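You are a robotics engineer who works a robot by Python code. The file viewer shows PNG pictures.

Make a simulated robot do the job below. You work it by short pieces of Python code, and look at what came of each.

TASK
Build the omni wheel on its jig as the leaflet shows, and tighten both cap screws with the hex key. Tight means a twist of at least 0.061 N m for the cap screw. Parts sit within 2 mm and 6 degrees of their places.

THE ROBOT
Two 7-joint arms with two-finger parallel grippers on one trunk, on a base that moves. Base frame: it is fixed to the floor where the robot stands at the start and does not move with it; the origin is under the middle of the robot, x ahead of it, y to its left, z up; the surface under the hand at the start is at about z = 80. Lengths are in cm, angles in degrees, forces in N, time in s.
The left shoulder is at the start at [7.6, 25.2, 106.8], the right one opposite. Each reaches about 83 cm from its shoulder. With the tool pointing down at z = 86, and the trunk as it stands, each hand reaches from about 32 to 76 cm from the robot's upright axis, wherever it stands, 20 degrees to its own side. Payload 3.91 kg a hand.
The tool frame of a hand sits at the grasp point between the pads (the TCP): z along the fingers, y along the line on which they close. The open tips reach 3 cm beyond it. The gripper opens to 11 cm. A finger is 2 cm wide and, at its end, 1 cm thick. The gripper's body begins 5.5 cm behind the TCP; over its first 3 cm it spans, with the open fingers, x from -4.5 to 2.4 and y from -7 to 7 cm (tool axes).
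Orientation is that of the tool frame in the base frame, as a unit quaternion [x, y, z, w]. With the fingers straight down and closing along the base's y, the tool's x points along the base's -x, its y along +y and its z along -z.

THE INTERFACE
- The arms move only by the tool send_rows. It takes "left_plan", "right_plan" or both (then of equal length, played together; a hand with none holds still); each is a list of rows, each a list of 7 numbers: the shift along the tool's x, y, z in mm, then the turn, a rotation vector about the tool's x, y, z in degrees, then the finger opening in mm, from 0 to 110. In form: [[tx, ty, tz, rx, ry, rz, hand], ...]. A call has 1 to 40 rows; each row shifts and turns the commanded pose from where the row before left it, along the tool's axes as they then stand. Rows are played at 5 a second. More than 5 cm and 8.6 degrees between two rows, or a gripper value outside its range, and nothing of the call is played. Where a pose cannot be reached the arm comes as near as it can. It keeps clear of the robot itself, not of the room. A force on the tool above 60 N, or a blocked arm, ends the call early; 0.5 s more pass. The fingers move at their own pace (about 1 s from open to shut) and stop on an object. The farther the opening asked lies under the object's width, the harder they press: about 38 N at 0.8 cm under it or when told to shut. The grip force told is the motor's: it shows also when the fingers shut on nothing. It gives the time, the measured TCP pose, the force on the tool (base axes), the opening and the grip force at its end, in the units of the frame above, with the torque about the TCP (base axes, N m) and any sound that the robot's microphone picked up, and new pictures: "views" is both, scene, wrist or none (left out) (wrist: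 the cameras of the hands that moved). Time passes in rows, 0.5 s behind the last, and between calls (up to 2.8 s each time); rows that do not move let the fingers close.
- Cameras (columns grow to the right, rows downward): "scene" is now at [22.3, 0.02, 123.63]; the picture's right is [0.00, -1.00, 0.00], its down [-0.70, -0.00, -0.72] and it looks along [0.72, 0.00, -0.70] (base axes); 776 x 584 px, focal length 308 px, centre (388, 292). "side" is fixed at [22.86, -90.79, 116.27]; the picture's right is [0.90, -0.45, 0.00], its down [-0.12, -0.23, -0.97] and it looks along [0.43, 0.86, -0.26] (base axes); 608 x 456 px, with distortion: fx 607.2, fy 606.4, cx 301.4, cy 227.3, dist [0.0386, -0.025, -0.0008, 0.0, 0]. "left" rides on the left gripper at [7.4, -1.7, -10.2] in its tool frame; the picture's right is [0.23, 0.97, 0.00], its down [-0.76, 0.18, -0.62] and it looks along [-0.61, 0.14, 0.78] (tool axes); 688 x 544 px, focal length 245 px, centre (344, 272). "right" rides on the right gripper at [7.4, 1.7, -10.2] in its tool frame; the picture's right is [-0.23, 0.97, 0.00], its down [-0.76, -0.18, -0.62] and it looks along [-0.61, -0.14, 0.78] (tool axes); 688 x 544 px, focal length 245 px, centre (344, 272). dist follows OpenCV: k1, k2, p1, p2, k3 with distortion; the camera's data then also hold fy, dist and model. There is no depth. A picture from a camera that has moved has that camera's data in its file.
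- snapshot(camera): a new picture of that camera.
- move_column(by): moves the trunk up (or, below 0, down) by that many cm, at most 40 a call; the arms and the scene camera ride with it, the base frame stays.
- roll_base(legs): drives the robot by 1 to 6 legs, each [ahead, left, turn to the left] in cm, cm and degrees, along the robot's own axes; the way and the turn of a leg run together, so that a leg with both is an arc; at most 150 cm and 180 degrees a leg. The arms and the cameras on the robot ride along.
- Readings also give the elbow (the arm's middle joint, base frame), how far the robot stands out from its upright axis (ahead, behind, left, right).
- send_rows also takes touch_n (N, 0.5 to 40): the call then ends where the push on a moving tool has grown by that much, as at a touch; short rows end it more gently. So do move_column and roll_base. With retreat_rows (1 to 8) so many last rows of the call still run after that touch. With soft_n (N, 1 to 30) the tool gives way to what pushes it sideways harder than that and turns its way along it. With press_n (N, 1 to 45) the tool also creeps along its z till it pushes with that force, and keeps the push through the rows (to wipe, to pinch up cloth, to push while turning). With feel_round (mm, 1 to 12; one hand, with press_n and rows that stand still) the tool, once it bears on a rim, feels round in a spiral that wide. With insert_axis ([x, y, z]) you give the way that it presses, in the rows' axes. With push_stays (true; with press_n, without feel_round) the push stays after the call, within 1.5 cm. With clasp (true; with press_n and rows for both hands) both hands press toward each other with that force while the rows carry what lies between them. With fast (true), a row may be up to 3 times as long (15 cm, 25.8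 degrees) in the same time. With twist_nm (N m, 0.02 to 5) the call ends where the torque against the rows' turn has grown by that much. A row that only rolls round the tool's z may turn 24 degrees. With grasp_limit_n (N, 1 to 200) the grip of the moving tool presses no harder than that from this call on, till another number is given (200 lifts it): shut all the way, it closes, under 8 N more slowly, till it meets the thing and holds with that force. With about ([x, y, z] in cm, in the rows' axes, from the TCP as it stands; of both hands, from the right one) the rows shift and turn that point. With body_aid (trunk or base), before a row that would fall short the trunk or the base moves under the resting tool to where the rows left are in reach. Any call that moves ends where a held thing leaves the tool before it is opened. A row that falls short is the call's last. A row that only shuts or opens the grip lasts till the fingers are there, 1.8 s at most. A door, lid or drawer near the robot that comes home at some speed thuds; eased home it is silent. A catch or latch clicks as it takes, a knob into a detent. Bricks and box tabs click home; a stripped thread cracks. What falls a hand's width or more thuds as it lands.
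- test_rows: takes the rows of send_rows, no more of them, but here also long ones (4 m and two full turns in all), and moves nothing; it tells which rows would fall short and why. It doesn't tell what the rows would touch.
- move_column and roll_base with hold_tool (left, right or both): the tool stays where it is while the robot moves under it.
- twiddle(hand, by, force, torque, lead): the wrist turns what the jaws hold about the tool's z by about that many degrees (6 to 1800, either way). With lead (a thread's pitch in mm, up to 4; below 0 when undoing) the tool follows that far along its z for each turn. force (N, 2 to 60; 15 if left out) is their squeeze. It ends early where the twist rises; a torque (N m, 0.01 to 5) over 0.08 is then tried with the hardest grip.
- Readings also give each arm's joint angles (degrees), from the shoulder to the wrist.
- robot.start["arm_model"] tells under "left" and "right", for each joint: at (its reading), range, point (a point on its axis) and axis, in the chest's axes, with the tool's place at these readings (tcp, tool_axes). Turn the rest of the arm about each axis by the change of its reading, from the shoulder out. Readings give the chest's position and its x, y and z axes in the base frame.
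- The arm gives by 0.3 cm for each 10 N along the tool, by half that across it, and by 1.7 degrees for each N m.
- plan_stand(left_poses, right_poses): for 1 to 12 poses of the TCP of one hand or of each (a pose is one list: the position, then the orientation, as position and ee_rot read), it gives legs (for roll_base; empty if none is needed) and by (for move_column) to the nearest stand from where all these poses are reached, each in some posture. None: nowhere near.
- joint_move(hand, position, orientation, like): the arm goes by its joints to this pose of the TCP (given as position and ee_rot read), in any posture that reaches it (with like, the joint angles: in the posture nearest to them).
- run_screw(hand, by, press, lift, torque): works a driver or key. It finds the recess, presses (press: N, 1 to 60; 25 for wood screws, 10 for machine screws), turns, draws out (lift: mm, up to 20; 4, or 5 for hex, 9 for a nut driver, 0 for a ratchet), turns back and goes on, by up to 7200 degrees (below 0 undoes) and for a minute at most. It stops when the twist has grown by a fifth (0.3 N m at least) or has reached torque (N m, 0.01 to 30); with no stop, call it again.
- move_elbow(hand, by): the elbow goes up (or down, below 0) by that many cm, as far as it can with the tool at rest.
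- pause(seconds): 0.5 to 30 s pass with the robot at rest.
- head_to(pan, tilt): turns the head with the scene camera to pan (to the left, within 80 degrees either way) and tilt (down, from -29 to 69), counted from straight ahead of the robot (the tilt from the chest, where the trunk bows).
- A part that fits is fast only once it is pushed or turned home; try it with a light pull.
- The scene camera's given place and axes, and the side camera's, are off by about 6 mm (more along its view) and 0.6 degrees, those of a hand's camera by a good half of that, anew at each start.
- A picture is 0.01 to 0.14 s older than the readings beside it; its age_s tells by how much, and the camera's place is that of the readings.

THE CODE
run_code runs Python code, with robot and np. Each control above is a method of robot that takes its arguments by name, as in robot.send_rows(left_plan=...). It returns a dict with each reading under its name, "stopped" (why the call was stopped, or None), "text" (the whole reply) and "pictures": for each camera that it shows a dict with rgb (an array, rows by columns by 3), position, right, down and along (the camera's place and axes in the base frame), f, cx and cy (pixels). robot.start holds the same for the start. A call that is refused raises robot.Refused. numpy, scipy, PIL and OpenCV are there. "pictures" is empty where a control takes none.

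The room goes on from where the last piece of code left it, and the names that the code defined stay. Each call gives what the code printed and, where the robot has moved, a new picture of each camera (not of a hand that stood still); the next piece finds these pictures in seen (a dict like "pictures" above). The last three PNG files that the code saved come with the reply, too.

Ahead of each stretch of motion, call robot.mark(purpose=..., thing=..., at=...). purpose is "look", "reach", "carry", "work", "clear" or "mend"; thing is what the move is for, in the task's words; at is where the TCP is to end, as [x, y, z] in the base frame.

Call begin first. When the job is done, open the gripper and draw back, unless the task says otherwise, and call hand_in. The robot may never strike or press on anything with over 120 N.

Request:
begin()

```text
The code runs in /workdir/runs/start0.
t: 0.0
left_position: [36.78, 22.66, 104.1]
left_ee_rot: [-0.001, 1.0, 0.0, 0.0]
left_force: [0.9, -0.2, -0.2]
left_ft_torque: [-0.01, 0.04, 0.02]
left_grip_width: 11.0
left_gripper_force: 0.0
left_joint angles: [128.5, 52.6, -63.7, 127.9, 113.8, -111.6, 81.0]
left_elbow: [29.8, 49.78, 110.54]
right_position: [49.05, -12.96, 111.34]
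right_ee_rot: [0.0, 1.0, 0.0, -0.001]
right_force: [0.2, -0.1, -0.1]
right_ft_torque: [0.01, 0.0, -0.01]
right_grip_width: 11.02
right_gripper_force: 0.0
right_joint angles: [138.5, 27.1, -71.4, 90.9, -73.2, 115.2, -109.9]
right_elbow: [36.77, -37.97, 116.92]
trunk travel left (down, up): [-33.2, 18.3]
robot x, y, heading: [-0.32, -0.11, 0.2]
stands out: [53.8, 31.0, 57.3, 45.3]
chest position: [5.88, -0.01, 107.86]
chest axes: [[0.8492, 0.0, -0.5281], [0.0, 1.0, 0.0], [0.5281, 0.0, 0.8492]]
head pan, tilt: [0.1, 44.3]
at 0 s; pictures: scene, right, left, side
```

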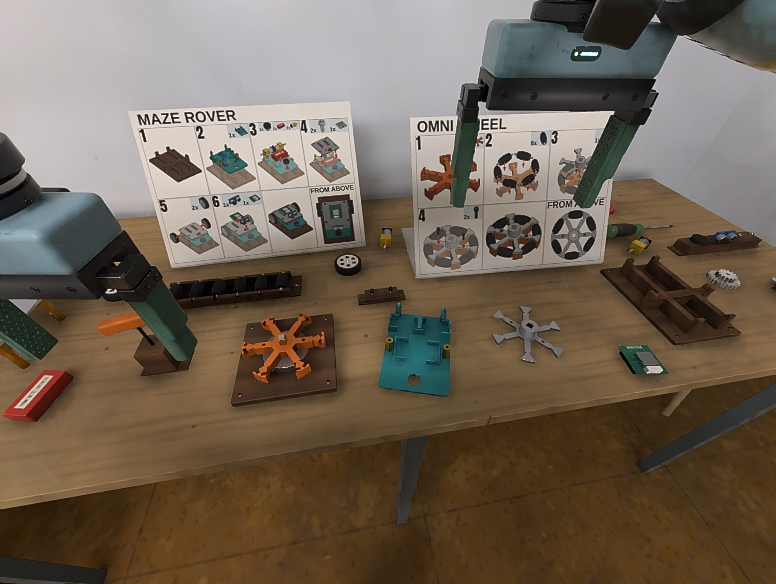

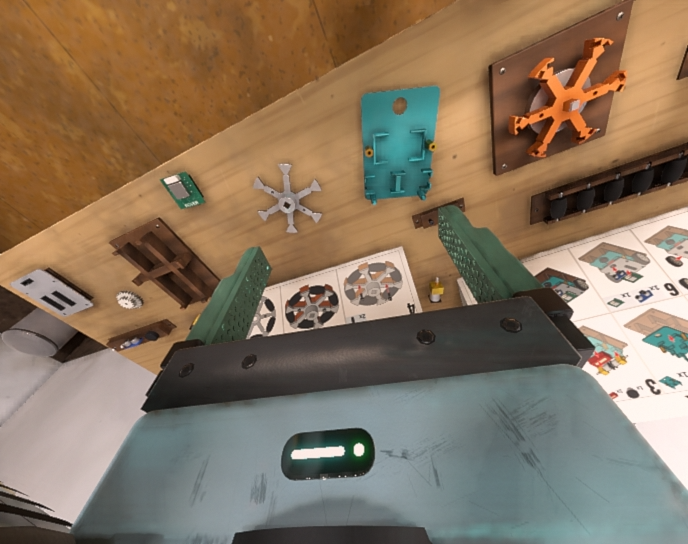

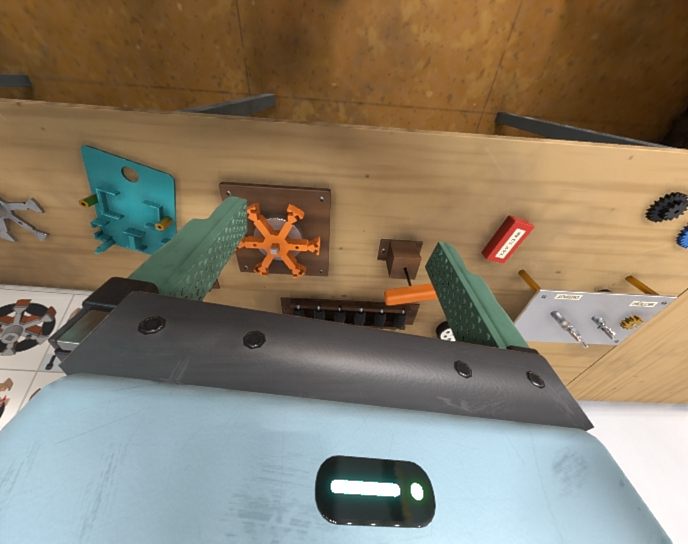

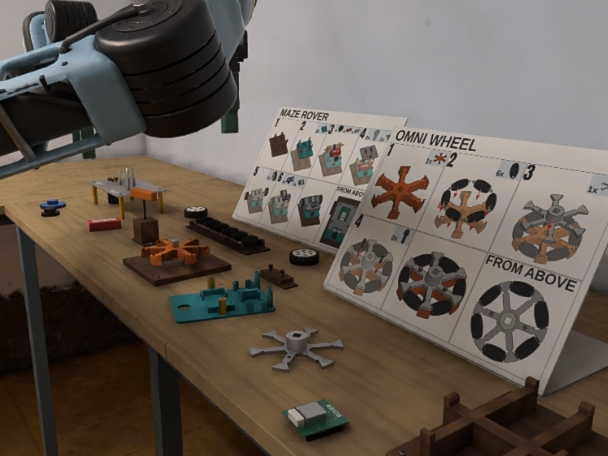

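```python
from PIL import Image
import numpy as np, cv2
print(robot.start.keys())
P=robot.start['pictures']
for k,v in P.items(): print(k,{a:(b if a!='rgb' else b.shape) for a,b in v.items()})
def crop(p,x0,y0,x1,y1,s,name):
    a=p['rgb'] if isinstance(p,dict) else p
    Image.fromarray(a[y0:y1,x0:x1]).resize((int((x1-x0)*s),int((y1-y0)*s)),Image.BICUBIC).save(name)
crop(P['side'],320,120,608,400,4,'a.png')
crop(P['scene'],400,105,620,290,5,'b.png')
crop(P['scene'],90,250,420,420,4,'c.png')
print(robot.start['arm_model'])
```

```text
dict_keys(['stopped', 'text', 't', 'left_position', 'left_ee_rot', 'left_force', 'left_ft_torque', 'left_grip_width', 'left_gripper_force', 'left_joint angles', 'left_elbow', 'right_position', 'right_ee_rot', 'right_force', 'right_ft_torque', 'right_grip_width', 'right_gripper_force', 'right_joint angles', 'right_elbow', 'trunk travel left (down, up)', 'robot x, y, heading', 'stands out', 'chest position', 'chest axes', 'head pan, tilt', 'pictures', 'arm_model'])
scene {'position': array([2.2300e+01, 2.0000e-02, 1.2363e+02]), 'right': array([ 0.0019, -1.    ,  0.    ]), 'down': array([-0.6989, -0.0013, -0.7152]), 'along': array([ 0.7152,  0.0014, -0.6989]), 'f': 308.5, 'cx': 388.0, 'cy': 292.0, 'age_s': 0.035, 'rgb': (584, 776, 3)}
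right {'position': array([ 41.51, -11.35, 121.5 ]), 'right': array([ 2.270e-01,  9.738e-01, -6.000e-04]), 'down': array([ 0.762 , -0.1772,  0.6229]), 'along': array([ 0.6065, -0.1419, -0.7823]), 'f': 245.4, 'cx': 344.0, 'cy': 272.0, 'age_s': 0.029, 'rgb': (544, 688, 3)}
left {'position': array([ 29.42,  20.89, 114.23]), 'right': array([-0.2279,  0.9737,  0.0021]), 'down': array([0.762 , 0.1771, 0.6229]), 'along': array([ 0.606 ,  0.1435, -0.7824]), 'f': 245.4, 'cx': 344.0, 'cy': 272.0, 'age_s': 0.044, 'rgb': (544, 688, 3)}
side {'position': array([ 22.86, -90.79, 116.27]), 'right': array([ 0.8954, -0.4453,  0.    ]), 'down': array([-0.1151, -0.2315, -0.966 ]), 'along': array([ 0.4302,  0.8649, -0.2585]), 'f': 607.2, 'cx': 301.4, 'cy': 227.3, 'fy': 606.4, 'dist': array([ 0.0386, -0.025 , -0.0008,  0.    ,  0.    ]), 'model': 'radial', 'age_s': 0.035, 'rgb': (456, 608, 3)}
{'left': {'at': [128.45, 52.56, -63.71, 127.95, 113.84, -111.64, 80.96], 'range': [[-66.0, 170.0], [-23.0, 147.0], [-147.0, 147.0], [2.0, 144.0], [-164.0, 164.0], [-115.0, 115.0], [-172.0, 172.0]], 'point': [[2.0, 18.2, 0.0], [2.0, 25.2, 0.0], [6.75, 33.13, 3.77], [18.69, 49.99, 14.95], [19.65, 41.84, 21.13], [18.18, 22.66, 29.28], [21.08, 22.66, 24.61]], 'axis': [[0.0, -1.0, 0.0], [-0.6219, 0.0, 0.7831], [-0.476, -0.794, -0.378], [0.8329, -0.2692, -0.4835], [0.0702, 0.9181, -0.3901], [-0.8387, -0.1574, -0.5214], [-0.5279, -0.0004, 0.8493]], 'slides': [False, False, False, False, False, False, False], 'tcp': [28.21, 22.67, 13.15], 'tool_axes': [[-0.8493, -0.0003, -0.5279], [-0.0005, 1.0, 0.0002], [0.5279, 0.0004, -0.8493]]}, 'right': {'at': [138.48, 27.07, -71.38, 90.9, -73.23, 115.16, -109.94], 'range': [[-66.0, 170.0], [-23.0, 147.0], [-147.0, 147.0], [2.0, 144.0], [-164.0, 164.0], [-115.0, 115.0], [-172.0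, 172.0]], 'point': [[2.0, -18.2, 0.0], [2.0, -25.2, 0.0], [7.89, -29.74, 6.66], [21.78, -37.82, 23.79], [23.93, -30.78, 30.97], [24.71, -13.0, 41.91], [27.62, -13.0, 37.24]], 'axis': [[0.0, -1.0, 0.0], [0.7487, 0.0, -0.6629], [0.5903, -0.4552, 0.6667], [-0.8059, -0.2843, 0.5194], [0.0376, 0.8508, 0.5241], [-0.7983, 0.341, -0.4964], [0.5281, 0.0, -0.8492]], 'slides': [False, False, False, False, False, False, False], 'tcp': [34.74, -13.0, 25.78], 'tool_axes': [[-0.8492, 0.0, -0.5281], [0.0, 1.0, 0.0], [0.5281, 0.0, -0.8492]]}}
at 0 s; pictures: a.png, b.png, c.png
```

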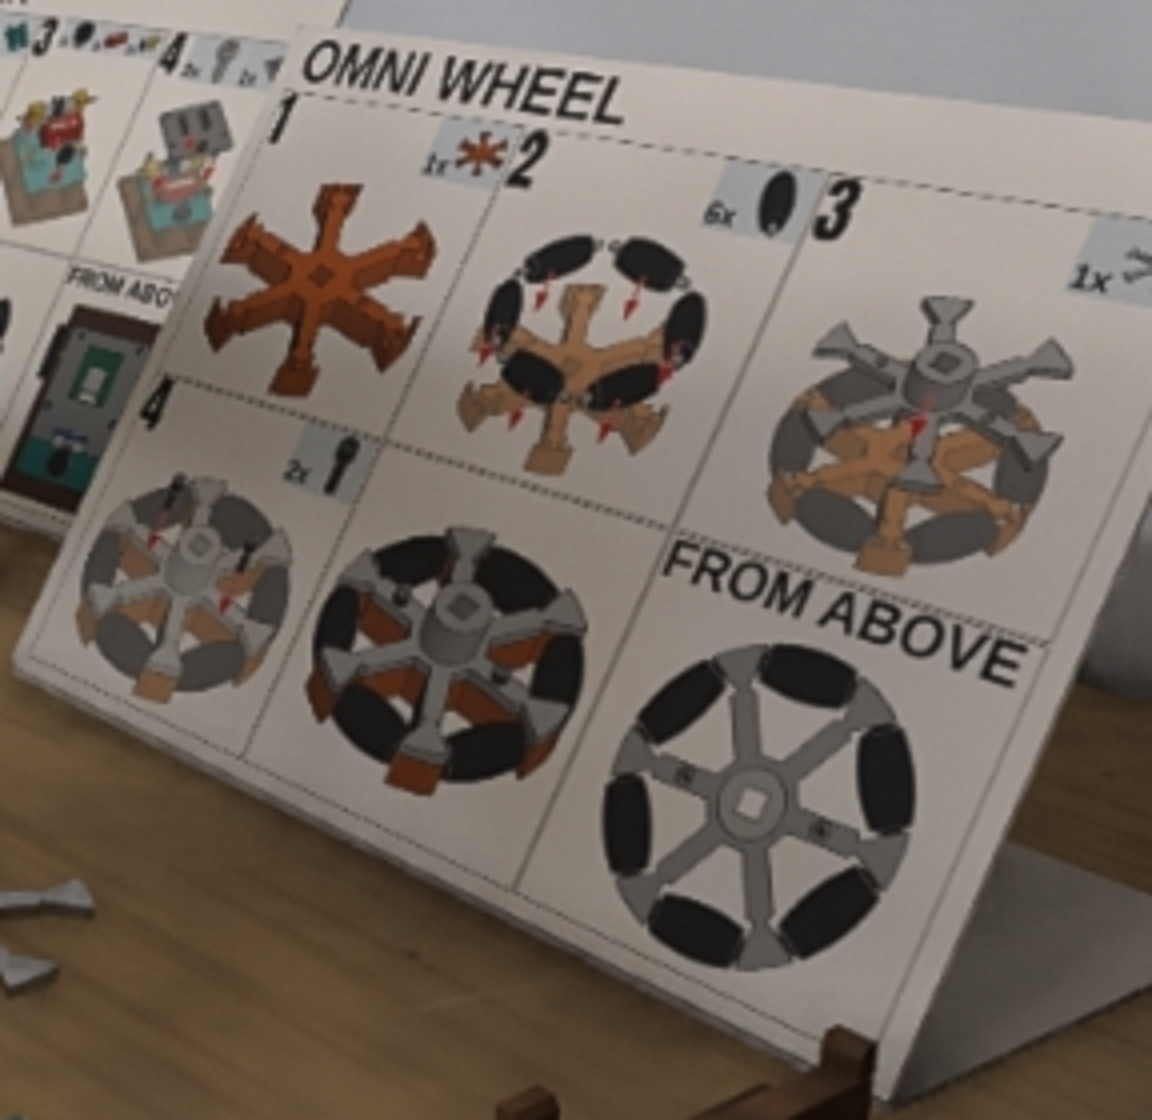

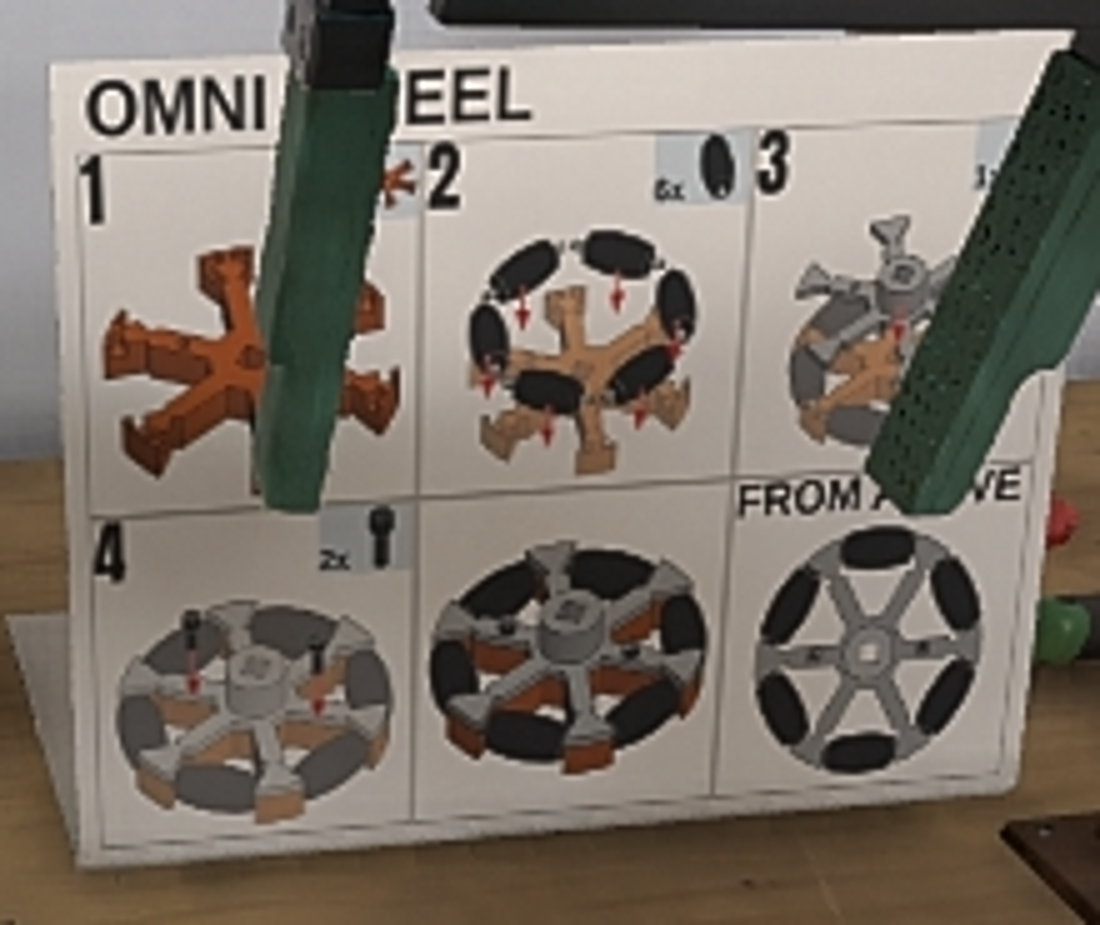

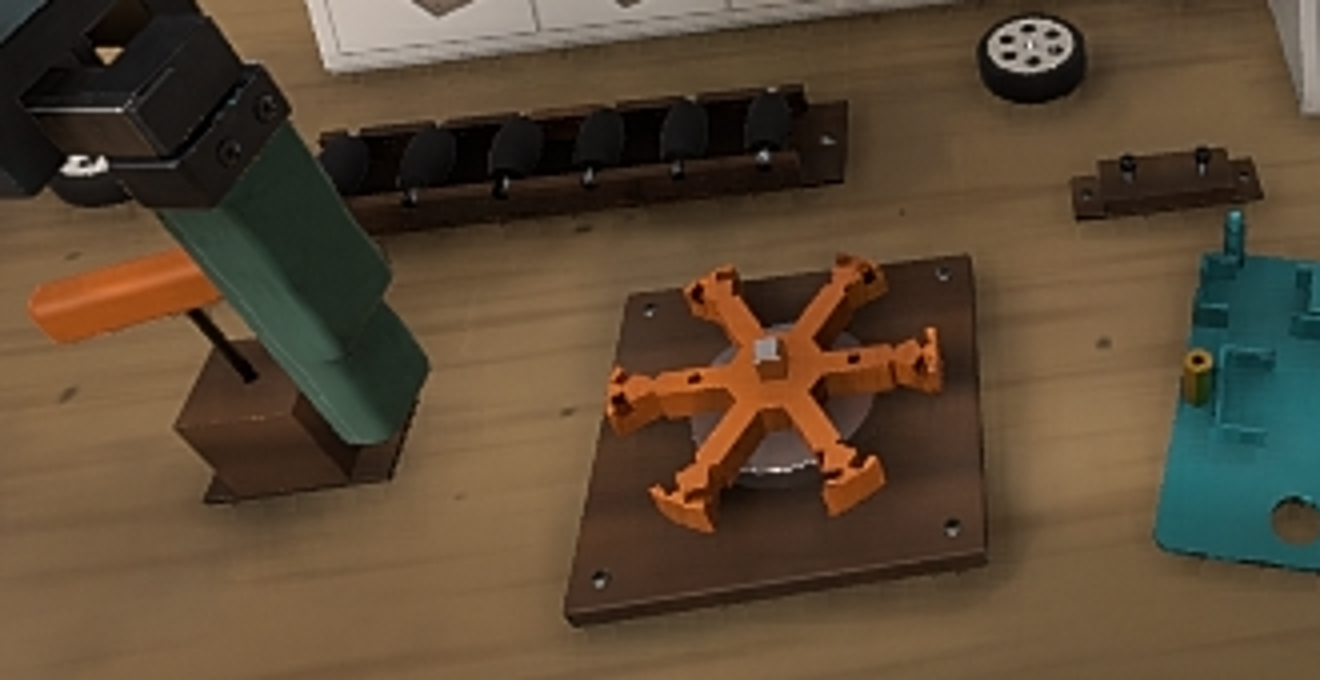

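```python
crop(P['right'],480,0,688,230,5,'a.png')
crop(P['left'],210,170,450,340,5,'b.png')
crop(P['side'],110,170,350,380,5,'c.png')
```

```text
at 0 s; pictures: a.png, b.png, c.png
```

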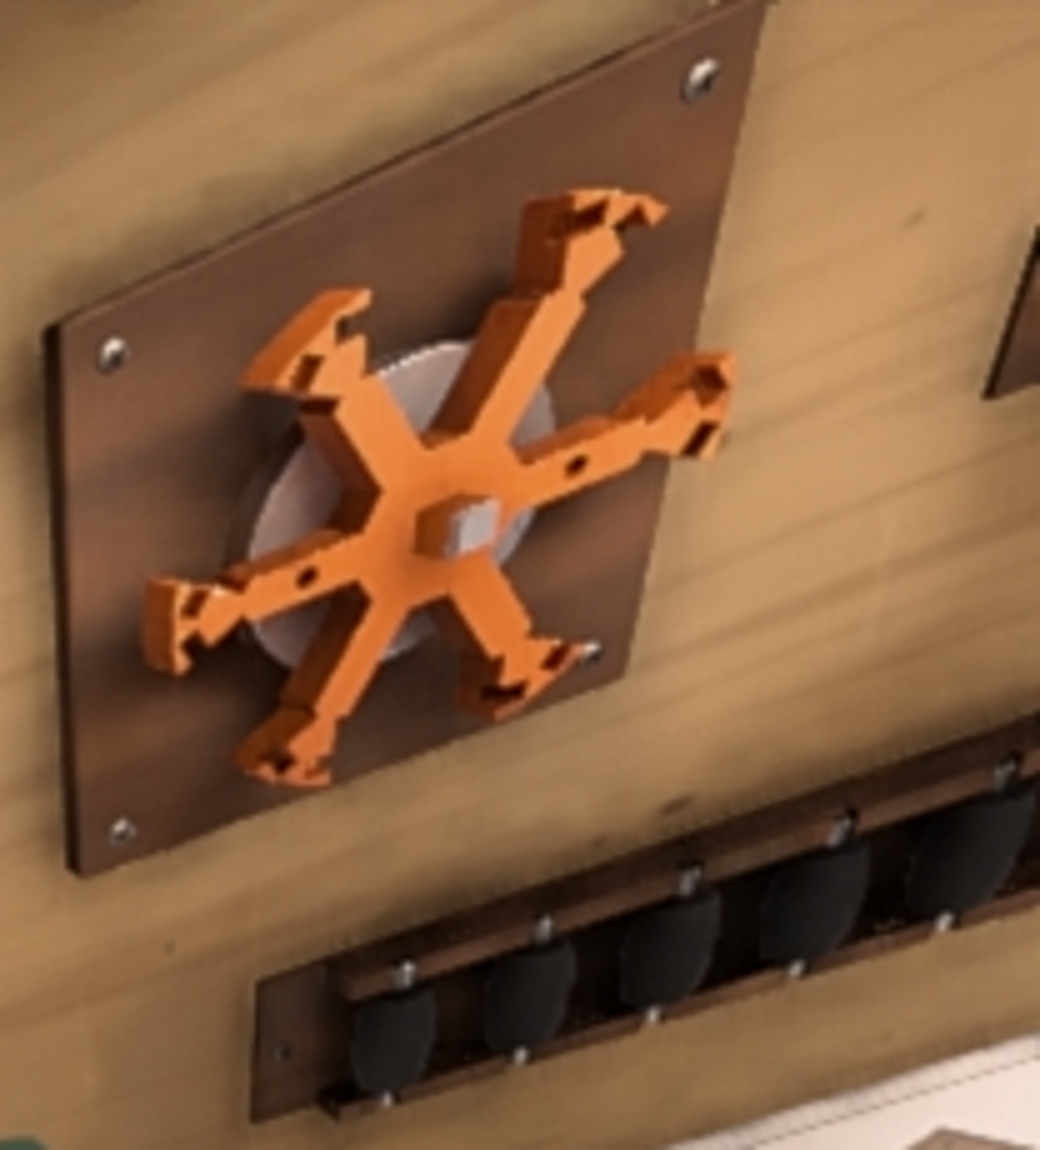

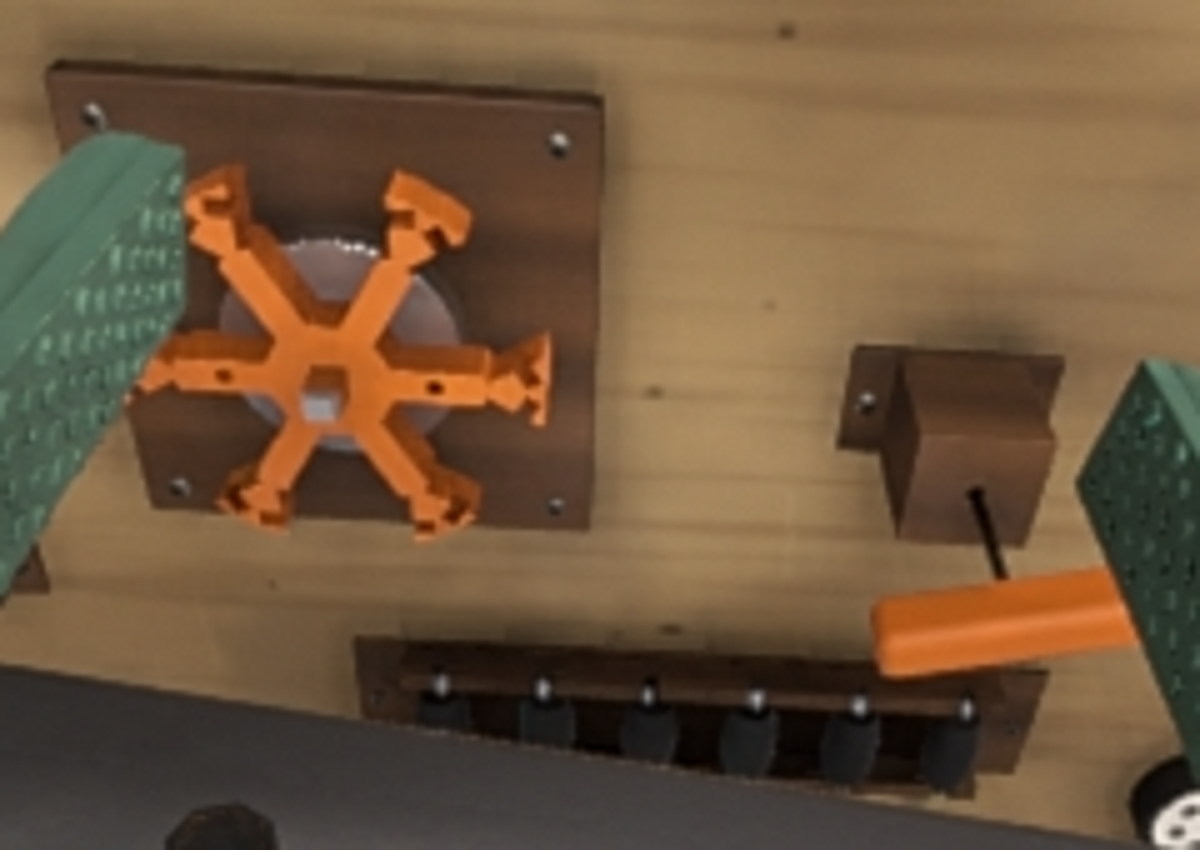

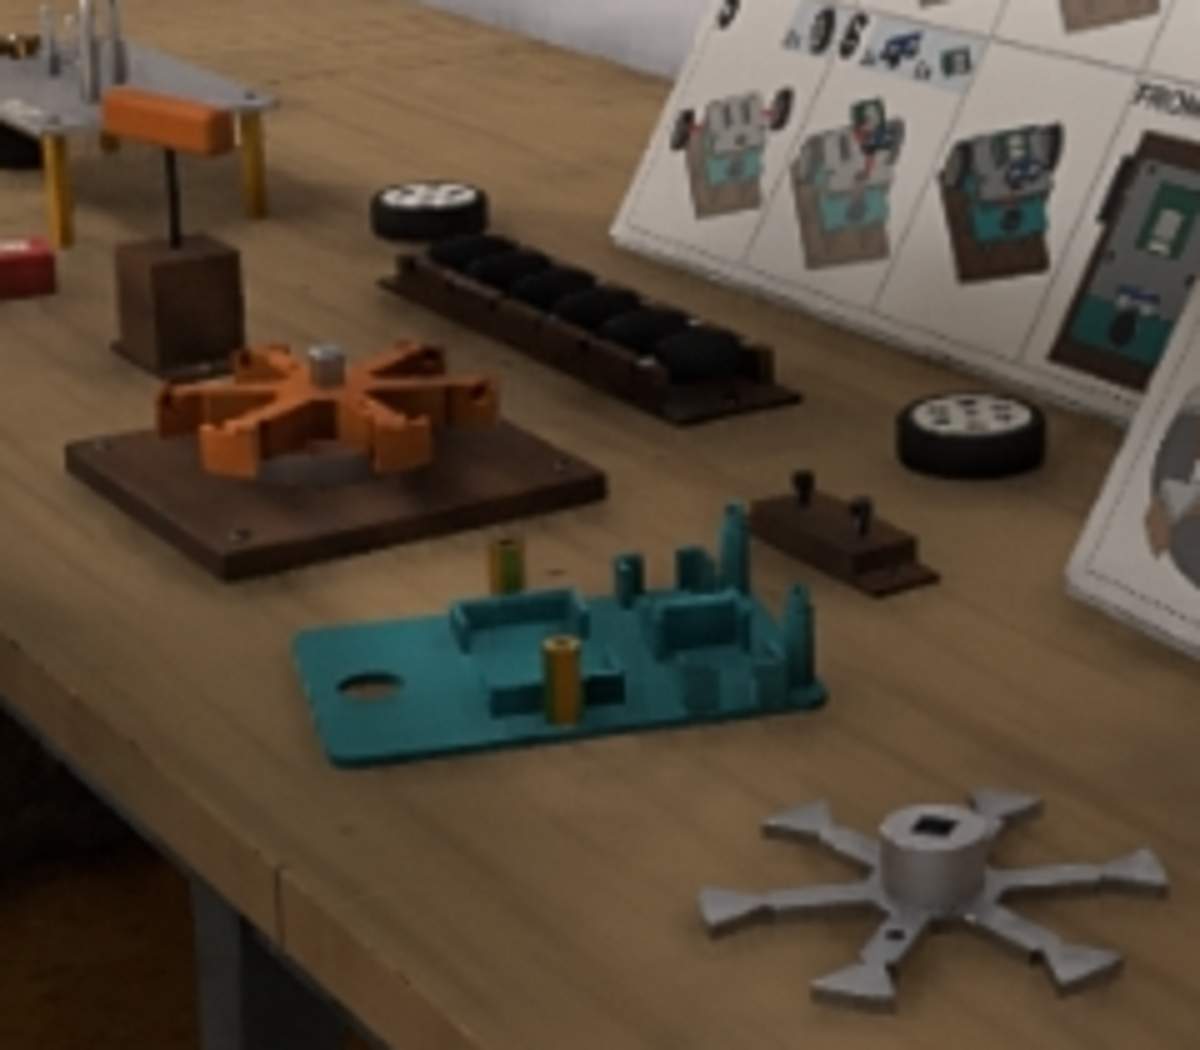

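```python
from scipy.spatial.transform import Rotation as Rot
from scipy.optimize import least_squares
def camR(c): 
    R=np.array([c['right'],c['down'],c['along']]).T
    u,s,vt=np.linalg.svd(R); return u@vt
def ray(c,u,v):
    if 'dist' in c:
        K=np.array([[c['f'],0,c['cx']],[0,c['fy'],c['cy']],[0,0,1]])
        x,y=cv2.undistortPoints(np.array([[[u,v]]],float),K,np.array(c['dist']))[0,0]
    else: x,y=(u-c['cx'])/c['f'],(v-c['cy'])/c['f']
    d=camR(c)@np.array([x,y,1]); return np.array(c['position'],float),d/np.linalg.norm(d)
def proj(c,X):
    X=np.atleast_2d(X); q=(X-np.array(c['position']))@camR(c)
    x=q[:,0]/q[:,2]; y=q[:,1]/q[:,2]
    if 'dist' in c:
        k1,k2,p1,p2,k3=c['dist']; r2=x*x+y*y; k=1+k1*r2+k2*r2*r2
        x,y=x*k+2*p1*x*y+p2*(r2+2*x*x), y*k+p1*(r2+2*y*y)+2*p2*x*y
    return np.stack([c['cx']+c['f']*x,c['cy']+c.get('fy',c['f'])*y],1)
def onz(c,u,v,z):
    o,d=ray(c,u,v); return o+d*(z-o[2])/d[2]
def tri(obs):
    A=np.zeros((3,3));b=np.zeros(3)
    for c,u,v in obs:
        o,d=ray(c,u,v); M=np.eye(3)-np.outer(d,d); A+=M;b+=M@o
    X=np.linalg.solve(A,b)
    return X,[np.round(proj(c,X)[0]-[u,v],1) for c,u,v in obs]
np.set_printoptions(precision=2,suppress=True,linewidth=160)
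S=lambda x,y:(P['scene'],90+x/4,250+y/4)
Rr=lambda x,y:(P['right'],480+x/5,y/5)
L=lambda x,y:(P['left'],210+x/5,170+y/5)
D=lambda x,y:(P['side'],110+x/5,170+y/5)
O0={'post':[S(767,348),Rr(476,523),L(321,405),D(326,350)],
'jNL':[S(600,578),Rr(701,78),L(558,143),D(103,446)],
'jNR':[S(952,527),Rr(112,353),L(93,114),D(238,535)],
'jFR':[S(943,273),Rr(121,831),L(179,487),D(562,465)],
'jFL':[S(650,310),Rr(590,652),L(556,505)],
'holeL':[S(695,378),Rr(575,464),L(435,386)],
'holeR':[S(854,358),Rr(307,577),L(224,375)],
'r1n':[S(764,158),Rr(405,971),L(441,684)],
'r2n':[S(678,168),Rr(543,927),L(543,688)],
'r3n':[S(589,176),Rr(690,878),L(648,693)],
'r4n':[S(504,186),Rr(843,828),L(757,699)],
'r5n':[S(412,196),Rr(1006,772),L(860,705)],
'keyhole':[S(250,378),L(976,492),D(176,245)],
'sc1':[S(1128,162),D(803,475)],'sc2':[S(1203,153),D(861,501)],
'cover':[(P['scene'],530.5,324.5),(P['right'],287.5,204.5),D(934,825)],
}
for k,o in O0.items(): print(k,*tri(o))
crop(P['right'],240,150,340,250,10,'a.png')
crop(P['scene'],480,290,580,375,10,'b.png')
```

```text
post [50.48 15.87 85.38] [array([2.4, 5.3]), array([ 3.8, -1.1]), array([0.7, 1.1]), array([ 2.7, -2. ])]
jNL [43.25 21.13 81.14] [array([2.6, 6. ]), array([ 4.5, -2.5]), array([1. , 1.7]), array([ 3.1, -1.8])]
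jNR [45.31  8.62 81.28] [array([2.7, 5.3]), array([ 2.9, -2.5]), array([1.4, 2. ]), array([ 3.3, -2.1])]
jFR [57.69 10.74 81.45] [array([2.3, 4.3]), array([ 2.6, -0.9]), array([0.9, 0.6]), array([ 2.8, -2.5])]
jFL [55.81 23.15 81.47] [array([2.4, 3.2]), array([3.8, 0.7]), array([0.1, 1.6])]
holeL [50.15 18.79 84.25] [array([2.6, 3.9]), array([4.4, 0.2]), array([0. , 2.5])]
holeR [51.14 12.86 84.31] [array([2.6, 3.4]), array([ 3.5, -0.1]), array([0.3, 2.7])]
r1n [64.56 20.29 82.21] [array([1.8, 2.8]), array([3.1, 1.5]), array([-0.1,  0.9])]
r2n [63.9  24.13 82.24] [array([2.2, 2.6]), array([3.3, 1. ]), array([0.2, 1. ])]
r3n [63.23 28.07 82.28] [array([2.5, 2.9]), array([4. , 1.1]), array([0.3, 1.1])]
r4n [62.79 32.16 82.05] [array([1.7, 2.9]), array([3.7, 1.5]), array([-0.2,  0.8])]
r5n [62.06 36.06 82.14] [array([2. , 2.9]), array([4.5, 1.6]), array([-0.1,  0.5])]
keyhole [49.24 35.15 85.24] [array([1. , 4.9]), array([1. , 0.7]), array([ 2.2, -2.2])]
sc1 [63.95  3.16 82.44] [array([-0.1,  3.3]), array([ 2.3, -2.8])]
sc2 [64.56 -0.4  82.46] [array([-0.1,  3.3]), array([ 2.3, -2.8])]
cover [ 55.75 -24.39  82.2 ] [array([0.4, 4.2]), array([0.3, 0.1]), array([ 3.6, -3.9])]
at 0 s; pictures: a.png, b.png
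```

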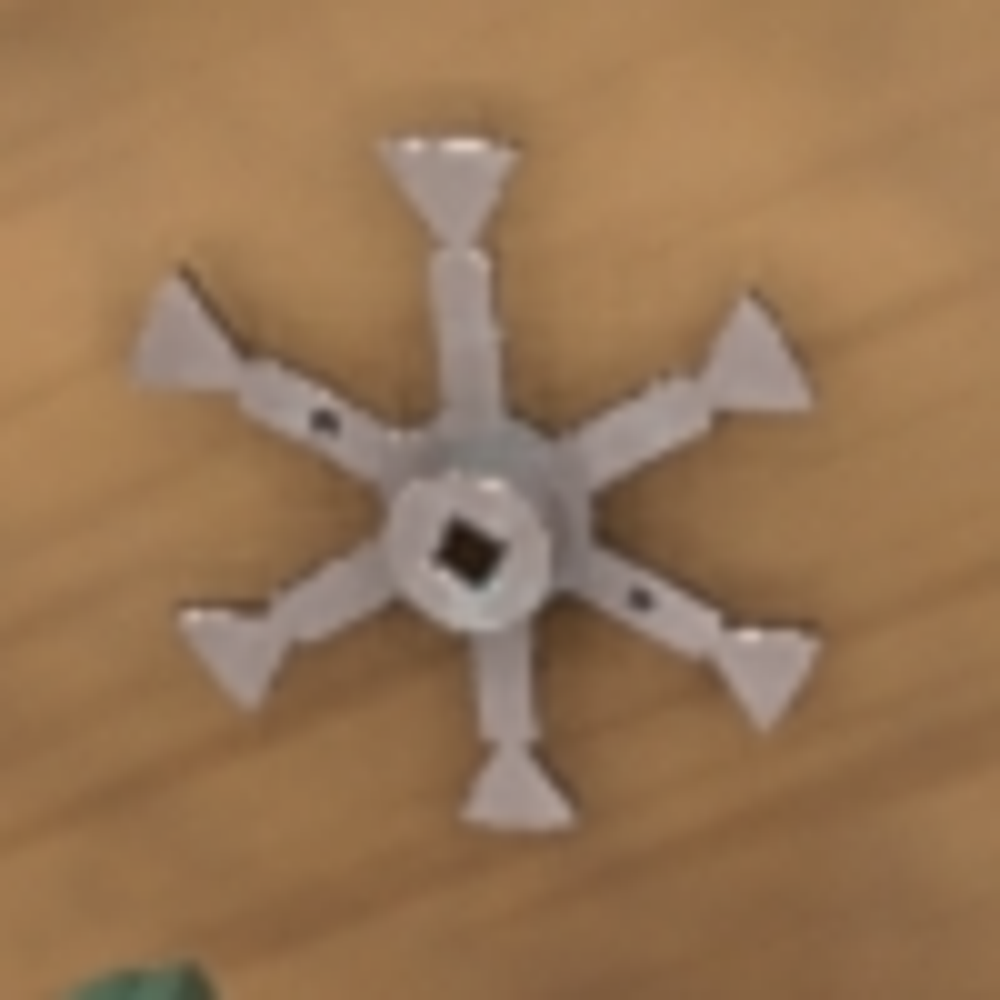

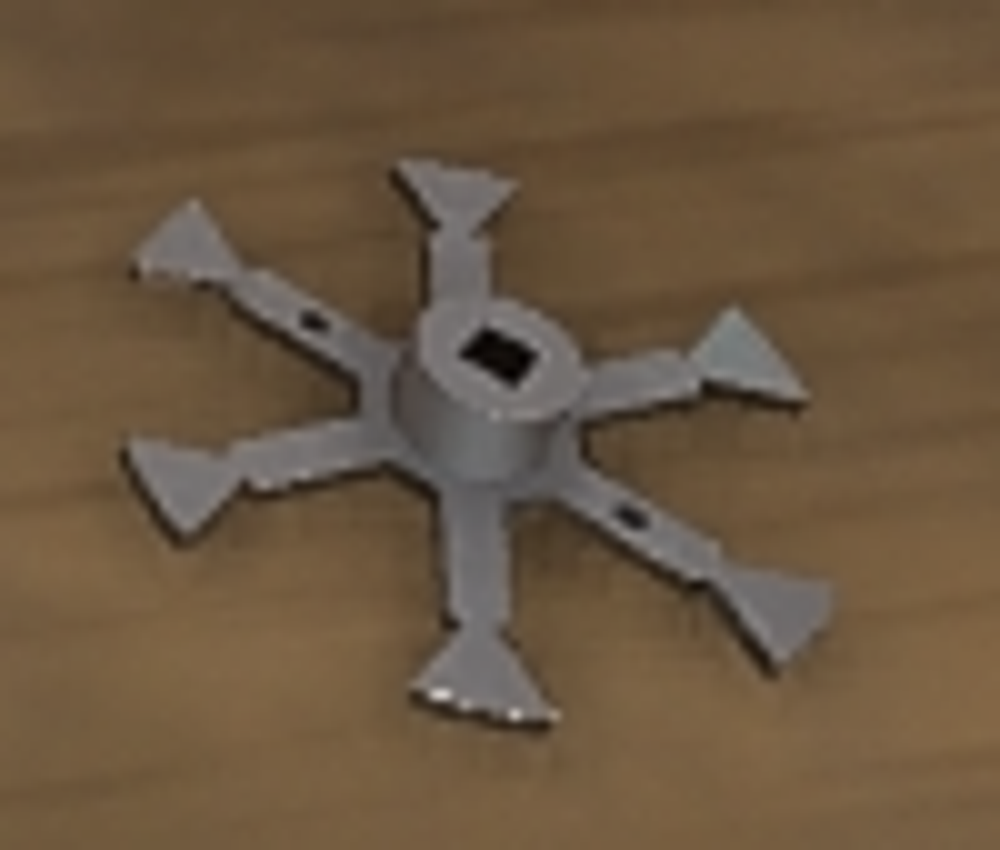

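```python
def adj(c,p):
    R=camR(c); R2=R@Rot.from_rotvec(np.radians(p[3:6])).as_matrix()
    d=dict(c); d['position']=np.array(c['position'])+R@p[:3]; d['right'],d['down'],d['along']=R2.T; return d
O0.update({'cvh1':[(P['scene'],480+31.4,290+32.1),(P['right'],240+64.1,150+59.9)],
 'cvh2':[(P['scene'],480+63.2,290+51.7),(P['right'],240+32.4,150+42.2),D(896,934)],
 'keyfoot':[L(866,402),D(207,367)]})
O0['cover']=[(P['scene'],480+50,290+35.6),(P['right'],240+47,150+55.3),D(934,825)]
names=['scene','right','left','side']
def nm(c): return [k for k in names if P[k] is c][0]
keys=list(O0)
X0=np.array([tri(O0[k])[0] for k in keys])
def res(x):
    C={n:adj(P[n],x[6*i:6*i+6]) for i,n in enumerate(names)}
    X=x[24:].reshape(-1,3); r=[]
    for k,Xk in zip(keys,X):
        for c,u,v in O0[k]: r+=list((proj(C[nm(c)],Xk)[0]-[u,v])/0.4)
    for i,n in enumerate(names):
        s=1 if n in('scene','side') else .55
        r+=list(x[6*i:6*i+3]/(0.4*s))+list(x[6*i+3:6*i+6]/(0.4*s))
    return np.array(r)
s=least_squares(res,np.r_[np.zeros(24),X0.ravel()])
print(s.cost,s.x[:24].reshape(4,6))
for k,X in zip(keys,s.x[24:].reshape(-1,3)): print(k,X)
C0={n:adj(P[n],s.x[6*i:6*i+6]) for i,n in enumerate(names)}
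t2=lambda o:tri([(C0[nm(c)],u,v) for c,u,v in o])
print('leaflet1 BL',onz(C0['scene'],172,268,80),'BR',onz(C0['scene'],366,246,80), 'TL',t2([(P['scene'],128,111),(P['side'],279,107)]))
print('leaflet2 BL',onz(C0['scene'],416,278,80),'BR',onz(C0['scene'],604,263,80), 'TL',t2([(P['scene'],410,118),(P['side'],394,126)]))
print('key handle',t2([S(192,312),L(1002,578),D(170,152)]))
for a in [(388,1098),(520,1056),(654,1015),(797,969),(944,921)]: print(onz(C0['right'],*Rr(*a)[1:],82.0))
```

```text
17.168714712497774 [[ 0.35  0.81 -0.04  0.07 -0.01 -0.06]
 [-0.03 -0.01 -0.44  0.09  0.06  0.26]
 [-0.01  0.17  0.37  0.16  0.03 -0.19]
 [ 0.33 -0.09  0.14  0.18  0.05  0.09]]
post [50.39 15.87 85.49]
jNL [43.14 21.01 81.44]
jNR [45.24  8.62 81.41]
jFR [57.66 10.76 81.47]
jFL [55.55 23.14 81.45]
holeL [49.91 18.8  84.22]
holeR [50.94 12.91 84.2 ]
r1n [64.36 20.34 82.08]
r2n [63.67 24.16 82.15]
r3n [63.   28.07 82.21]
r4n [62.45 32.06 82.12]
r5n [61.71 35.93 82.21]
keyhole [49.13 34.85 85.35]
sc1 [63.77  2.79 82.51]
sc2 [64.38 -0.77 82.53]
cover [ 55.56 -24.54  82.16]
cvh1 [ 57.7  -22.42  80.53]
cvh2 [ 53.43 -26.65  80.45]
keyfoot [49.61 32.21 80.71]
leaflet1 BL [73.22 46.71 80.  ] BR [81.45  5.   80.  ] TL (array([ 86.59,  48.55, 106.85]), [array([0.3, 0.9]), array([ 0.2, -0.6])])
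leaflet2 BL [70.14 -6.1  80.  ] BR [ 75.28 -48.08  80.  ] TL (array([ 84.06,  -4.18, 106.54]), [array([-0. ,  0.2]), array([ 0. , -0.1])])
key handle (array([49.09, 34.73, 89.34]), [array([ 0.1, -0.5]), array([-0.1,  0.4]), array([-0.5,  0.4])])
[69.27 21.19 82.  ]
[68.58 25.19 82.  ]
[67.98 29.1  82.  ]
[67.28 33.05 82.  ]
[66.57 36.9  82.  ]
at 0 s; pictures: none, as the robot has not moved
```

```python
from scipy.interpolate import CubicSpline, PchipInterpolator
from scipy.spatial.transform import Slerp
R0=Rot.from_quat([0,1,0,0])
def Y(psi): return Rot.from_euler('z',psi,degrees=True)*R0
def yaw_of(R):
    M=R.as_matrix(); return np.degrees(np.arctan2(-M[1,0],-M[0,0]))
last=robot.start
CMD={h:[np.array(last[h+'_position'],float),Rot.from_quat(last[h+'_ee_rot']),110.] for h in('left','right')}
def to_rows(p,R,poses):
    rows=[]
    for p2,R2,g in poses:
        rows.append([*map(float,R.inv().apply(p2-p)*10),*map(float,np.degrees((R.inv()*R2).as_rotvec())),float(g)]); p,R=p2,R2
    return rows
def test(h,poses):
    p,R,g=CMD[h]
    r=robot.test_rows(**{h+'_plan':to_rows(p,R,[(np.array(a,float),Y(b),30) for a,b in poses])}); print(r['text'])
cj=np.array([50.4,15.87]); 
def u2(a): return np.array([np.cos(np.radians(a)),np.sin(np.radians(a))])
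for k,(ang,psi) in enumerate([(9.8,-80.2),(189.8,-80.2),(69.8,-20.2),(249.8,-20.2),(129.8,39.8),(309.8,39.8)]):
    pr=np.array([66.7,20.7])+4*k*u2(99.8); pp=cj+5.2*u2(ang)
    test('left',[([*pr,90],9.8),([*pr,84.5],9.8),([*pr,90],9.8),([*pp,91],psi),([*pp,86.5],psi)])
test('left',[([66.7,20.7,90],9.8),([55.5,16.7,91],99.8),([55.5,16.7,86.5],99.8),([45.3,15,86.5],99.8)])
test('left',[([50,15,92],9.8),([64.4,-0.8,90],9.8),([64.4,-0.8,85],9.8),([49,34.8,92],9.8)])
test('right',[([55.5,-24.5,90],-45),([55.5,-24.5,84],-45),([55.5,-24.5,92],-45),([50.4,15.9,92],9.8),([50.4,15.9,88],9.8)])
```

```text
every row is in reach
every row is in reach
every row is in reach
every row is in reach
every row is in reach
every row is in reach
every row is in reach
every row is in reach
right hand would fall short: row 4, 5 (row 4: the arm would meet the robot's body; short by 2.0 cm and 3.0 degrees; no clear posture reaches the last pose from here; it does with the base 7.1 cm ahead and 7.1 to the left; it does with the tool turned by [15.0, 3.0, 0.0] degrees about the base axes; with body_aid the robot looks for a place from which the rows are in reach)
at 0 s; pictures: scene, side
```

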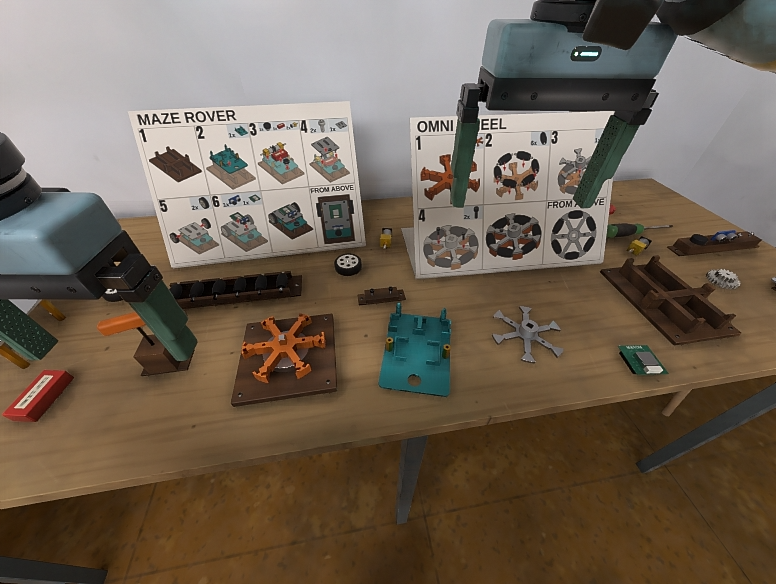

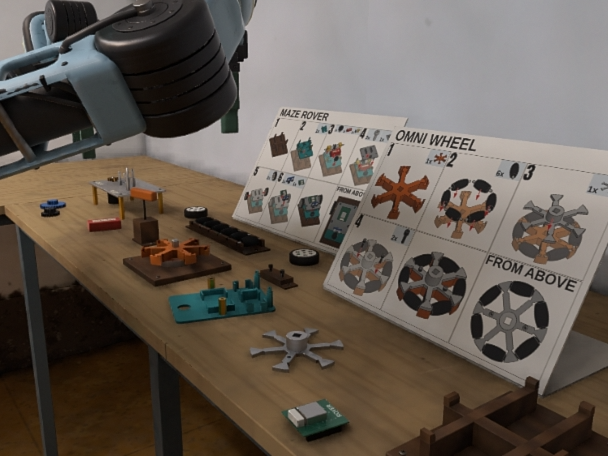

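```python
LOG=[]
def rec(r,tag):
    global last; last=r
    LOG.append((tag,r)); return r
rec(robot.start,'start')
def state(r,h): return np.array(r[h+'_position'],float),Rot.from_quat(r[h+'_ee_rot'])
def path(start,wps,v=3.5,w=8.0,nmin=2,ease=True):
    """start,wps: (pos,Rot,opening). Smooth curve through them, eased; at most v cm and w degrees a row"""
    pts=[start]+[(np.array(a,float),b,float(c)) for a,b,c in wps]
    d=[max(np.linalg.norm(b[0]-a[0])/v,np.degrees((a[1].inv()*b[1]).magnitude())/w,0.3) for a,b in zip(pts,pts[1:])]
    t=np.r_[0,np.cumsum(d)]
    fp=PchipInterpolator(t,np.array([p[0] for p in pts])); fr=Slerp(t,Rot.concatenate([p[1] for p in pts]))
    n=max(nmin,int(np.ceil(t[-1])))
    while True:
        wt=np.ones(n)
        if ease and n>=3:
            wt[0]=.45;wt[-1]=.35
            if n>=6: wt[1]=.85;wt[-2]=.75
        s=np.minimum(np.cumsum(wt)/wt.sum()*t[-1],t[-1])
        poses=[(fp(x),fr(x),np.interp(x,t,[p[2] for p in pts])) for x in s]
        rows=np.array(to_rows(start[0],start[1],poses))
        if np.linalg.norm(rows[:,:3],axis=1).max()<=min(49,v*12.5) and np.linalg.norm(rows[:,3:6],axis=1).max()<=8.5: return poses
        n+=1
def show(r,h):
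    p,R=state(r,h); e=np.degrees((R*CMD[h][1].inv()).as_rotvec())
    print(f"t={r['t']} {h} p={p} yaw={yaw_of(R):.2f} dp={p-CMD[h][0]} drot={e} F={r[h+'_force']} T={r[h+'_ft_torque']} w={r[h+'_grip_width']} gf={r[h+'_gripper_force']} stop={r['stopped']}\n   joints={r[h+'_joint angles']} chest={r['chest position']}")
def go(h,wps,tag='',v=3.5,w=8.0,nmin=2,hold=0,views='both',ease=True,**kw):
    poses=path(tuple(CMD[h]),wps,v,w,nmin,ease); poses+= [poses[-1]]*hold
    r=robot.send_rows(**{h+'_plan':to_rows(CMD[h][0],CMD[h][1],poses)},views=views,**kw)
    CMD[h]=list(poses[-1]); rec(r,tag); show(r,h)
    if r['stopped']: CMD[h][0]=state(r,h)[0]; print(r['text'])
    return r
robot.mark(purpose='reach',thing='first roller',at=[66.7,20.7,84.5])
r=go('left',[([52.5,20.8,91.5],Y(6),55)],'way1')
print(r['text'])
crop(r['pictures']['left'],160,0,440,240,4.5,'a.png')
```

```text
t=1.8 left p=[52.58 20.8  91.53] yaw=5.62 dp=[0.08 0.   0.03] drot=[ 0.23 -0.1  -0.38] F=[0.3, -0.2, -0.2] T=[0.03, 0.0, -0.05] w=5.48 gf=0.0 stop=None
   joints=[121.1, 42.2, -82.8, 101.3, 90.6, -97.0, 64.7] chest=[5.96, -0.1, 108.02]
t: 1.8
left_position: [52.58, 20.8, 91.53]
left_ee_rot: [-0.049, 0.999, 0.002, 0.001]
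left_force: [0.3, -0.2, -0.2]
left_ft_torque: [0.03, 0.0, -0.05]
left_grip_width: 5.48
left_gripper_force: 0.0
left_joint angles: [121.1, 42.2, -82.8, 101.3, 90.6, -97.0, 64.7]
left_elbow: [34.16, 45.41, 106.92]
right_position: [49.06, -12.95, 111.34]
right_ee_rot: [0.0, 1.0, 0.0, -0.001]
right_force: [0.1, -0.4, -0.2]
right_ft_torque: [-0.02, 0.03, 0.01]
right_grip_width: 11.02
right_gripper_force: 0.2
right_joint angles: [138.4, 27.1, -71.4, 91.0, -73.3, 115.1, -109.9]
right_elbow: [36.77, -37.97, 116.92]
left joints allow a turn about the tool's z of: [230.0, -100.0]
trunk travel left (down, up): [-33.2, 18.3]
robot x, y, heading: [-0.32, -0.11, 0.2]
stands out: [57.6, 31.0, 52.3, 45.3]
chest position: [5.96, -0.1, 108.02]
chest axes: [[0.8495, 0.0, -0.5275], [0.0, 1.0, 0.0], [0.5275, 0.0, 0.8495]]
head pan, tilt: [0.1, 44.3]
at 2 s; pictures: scene, left, side, a.png
```

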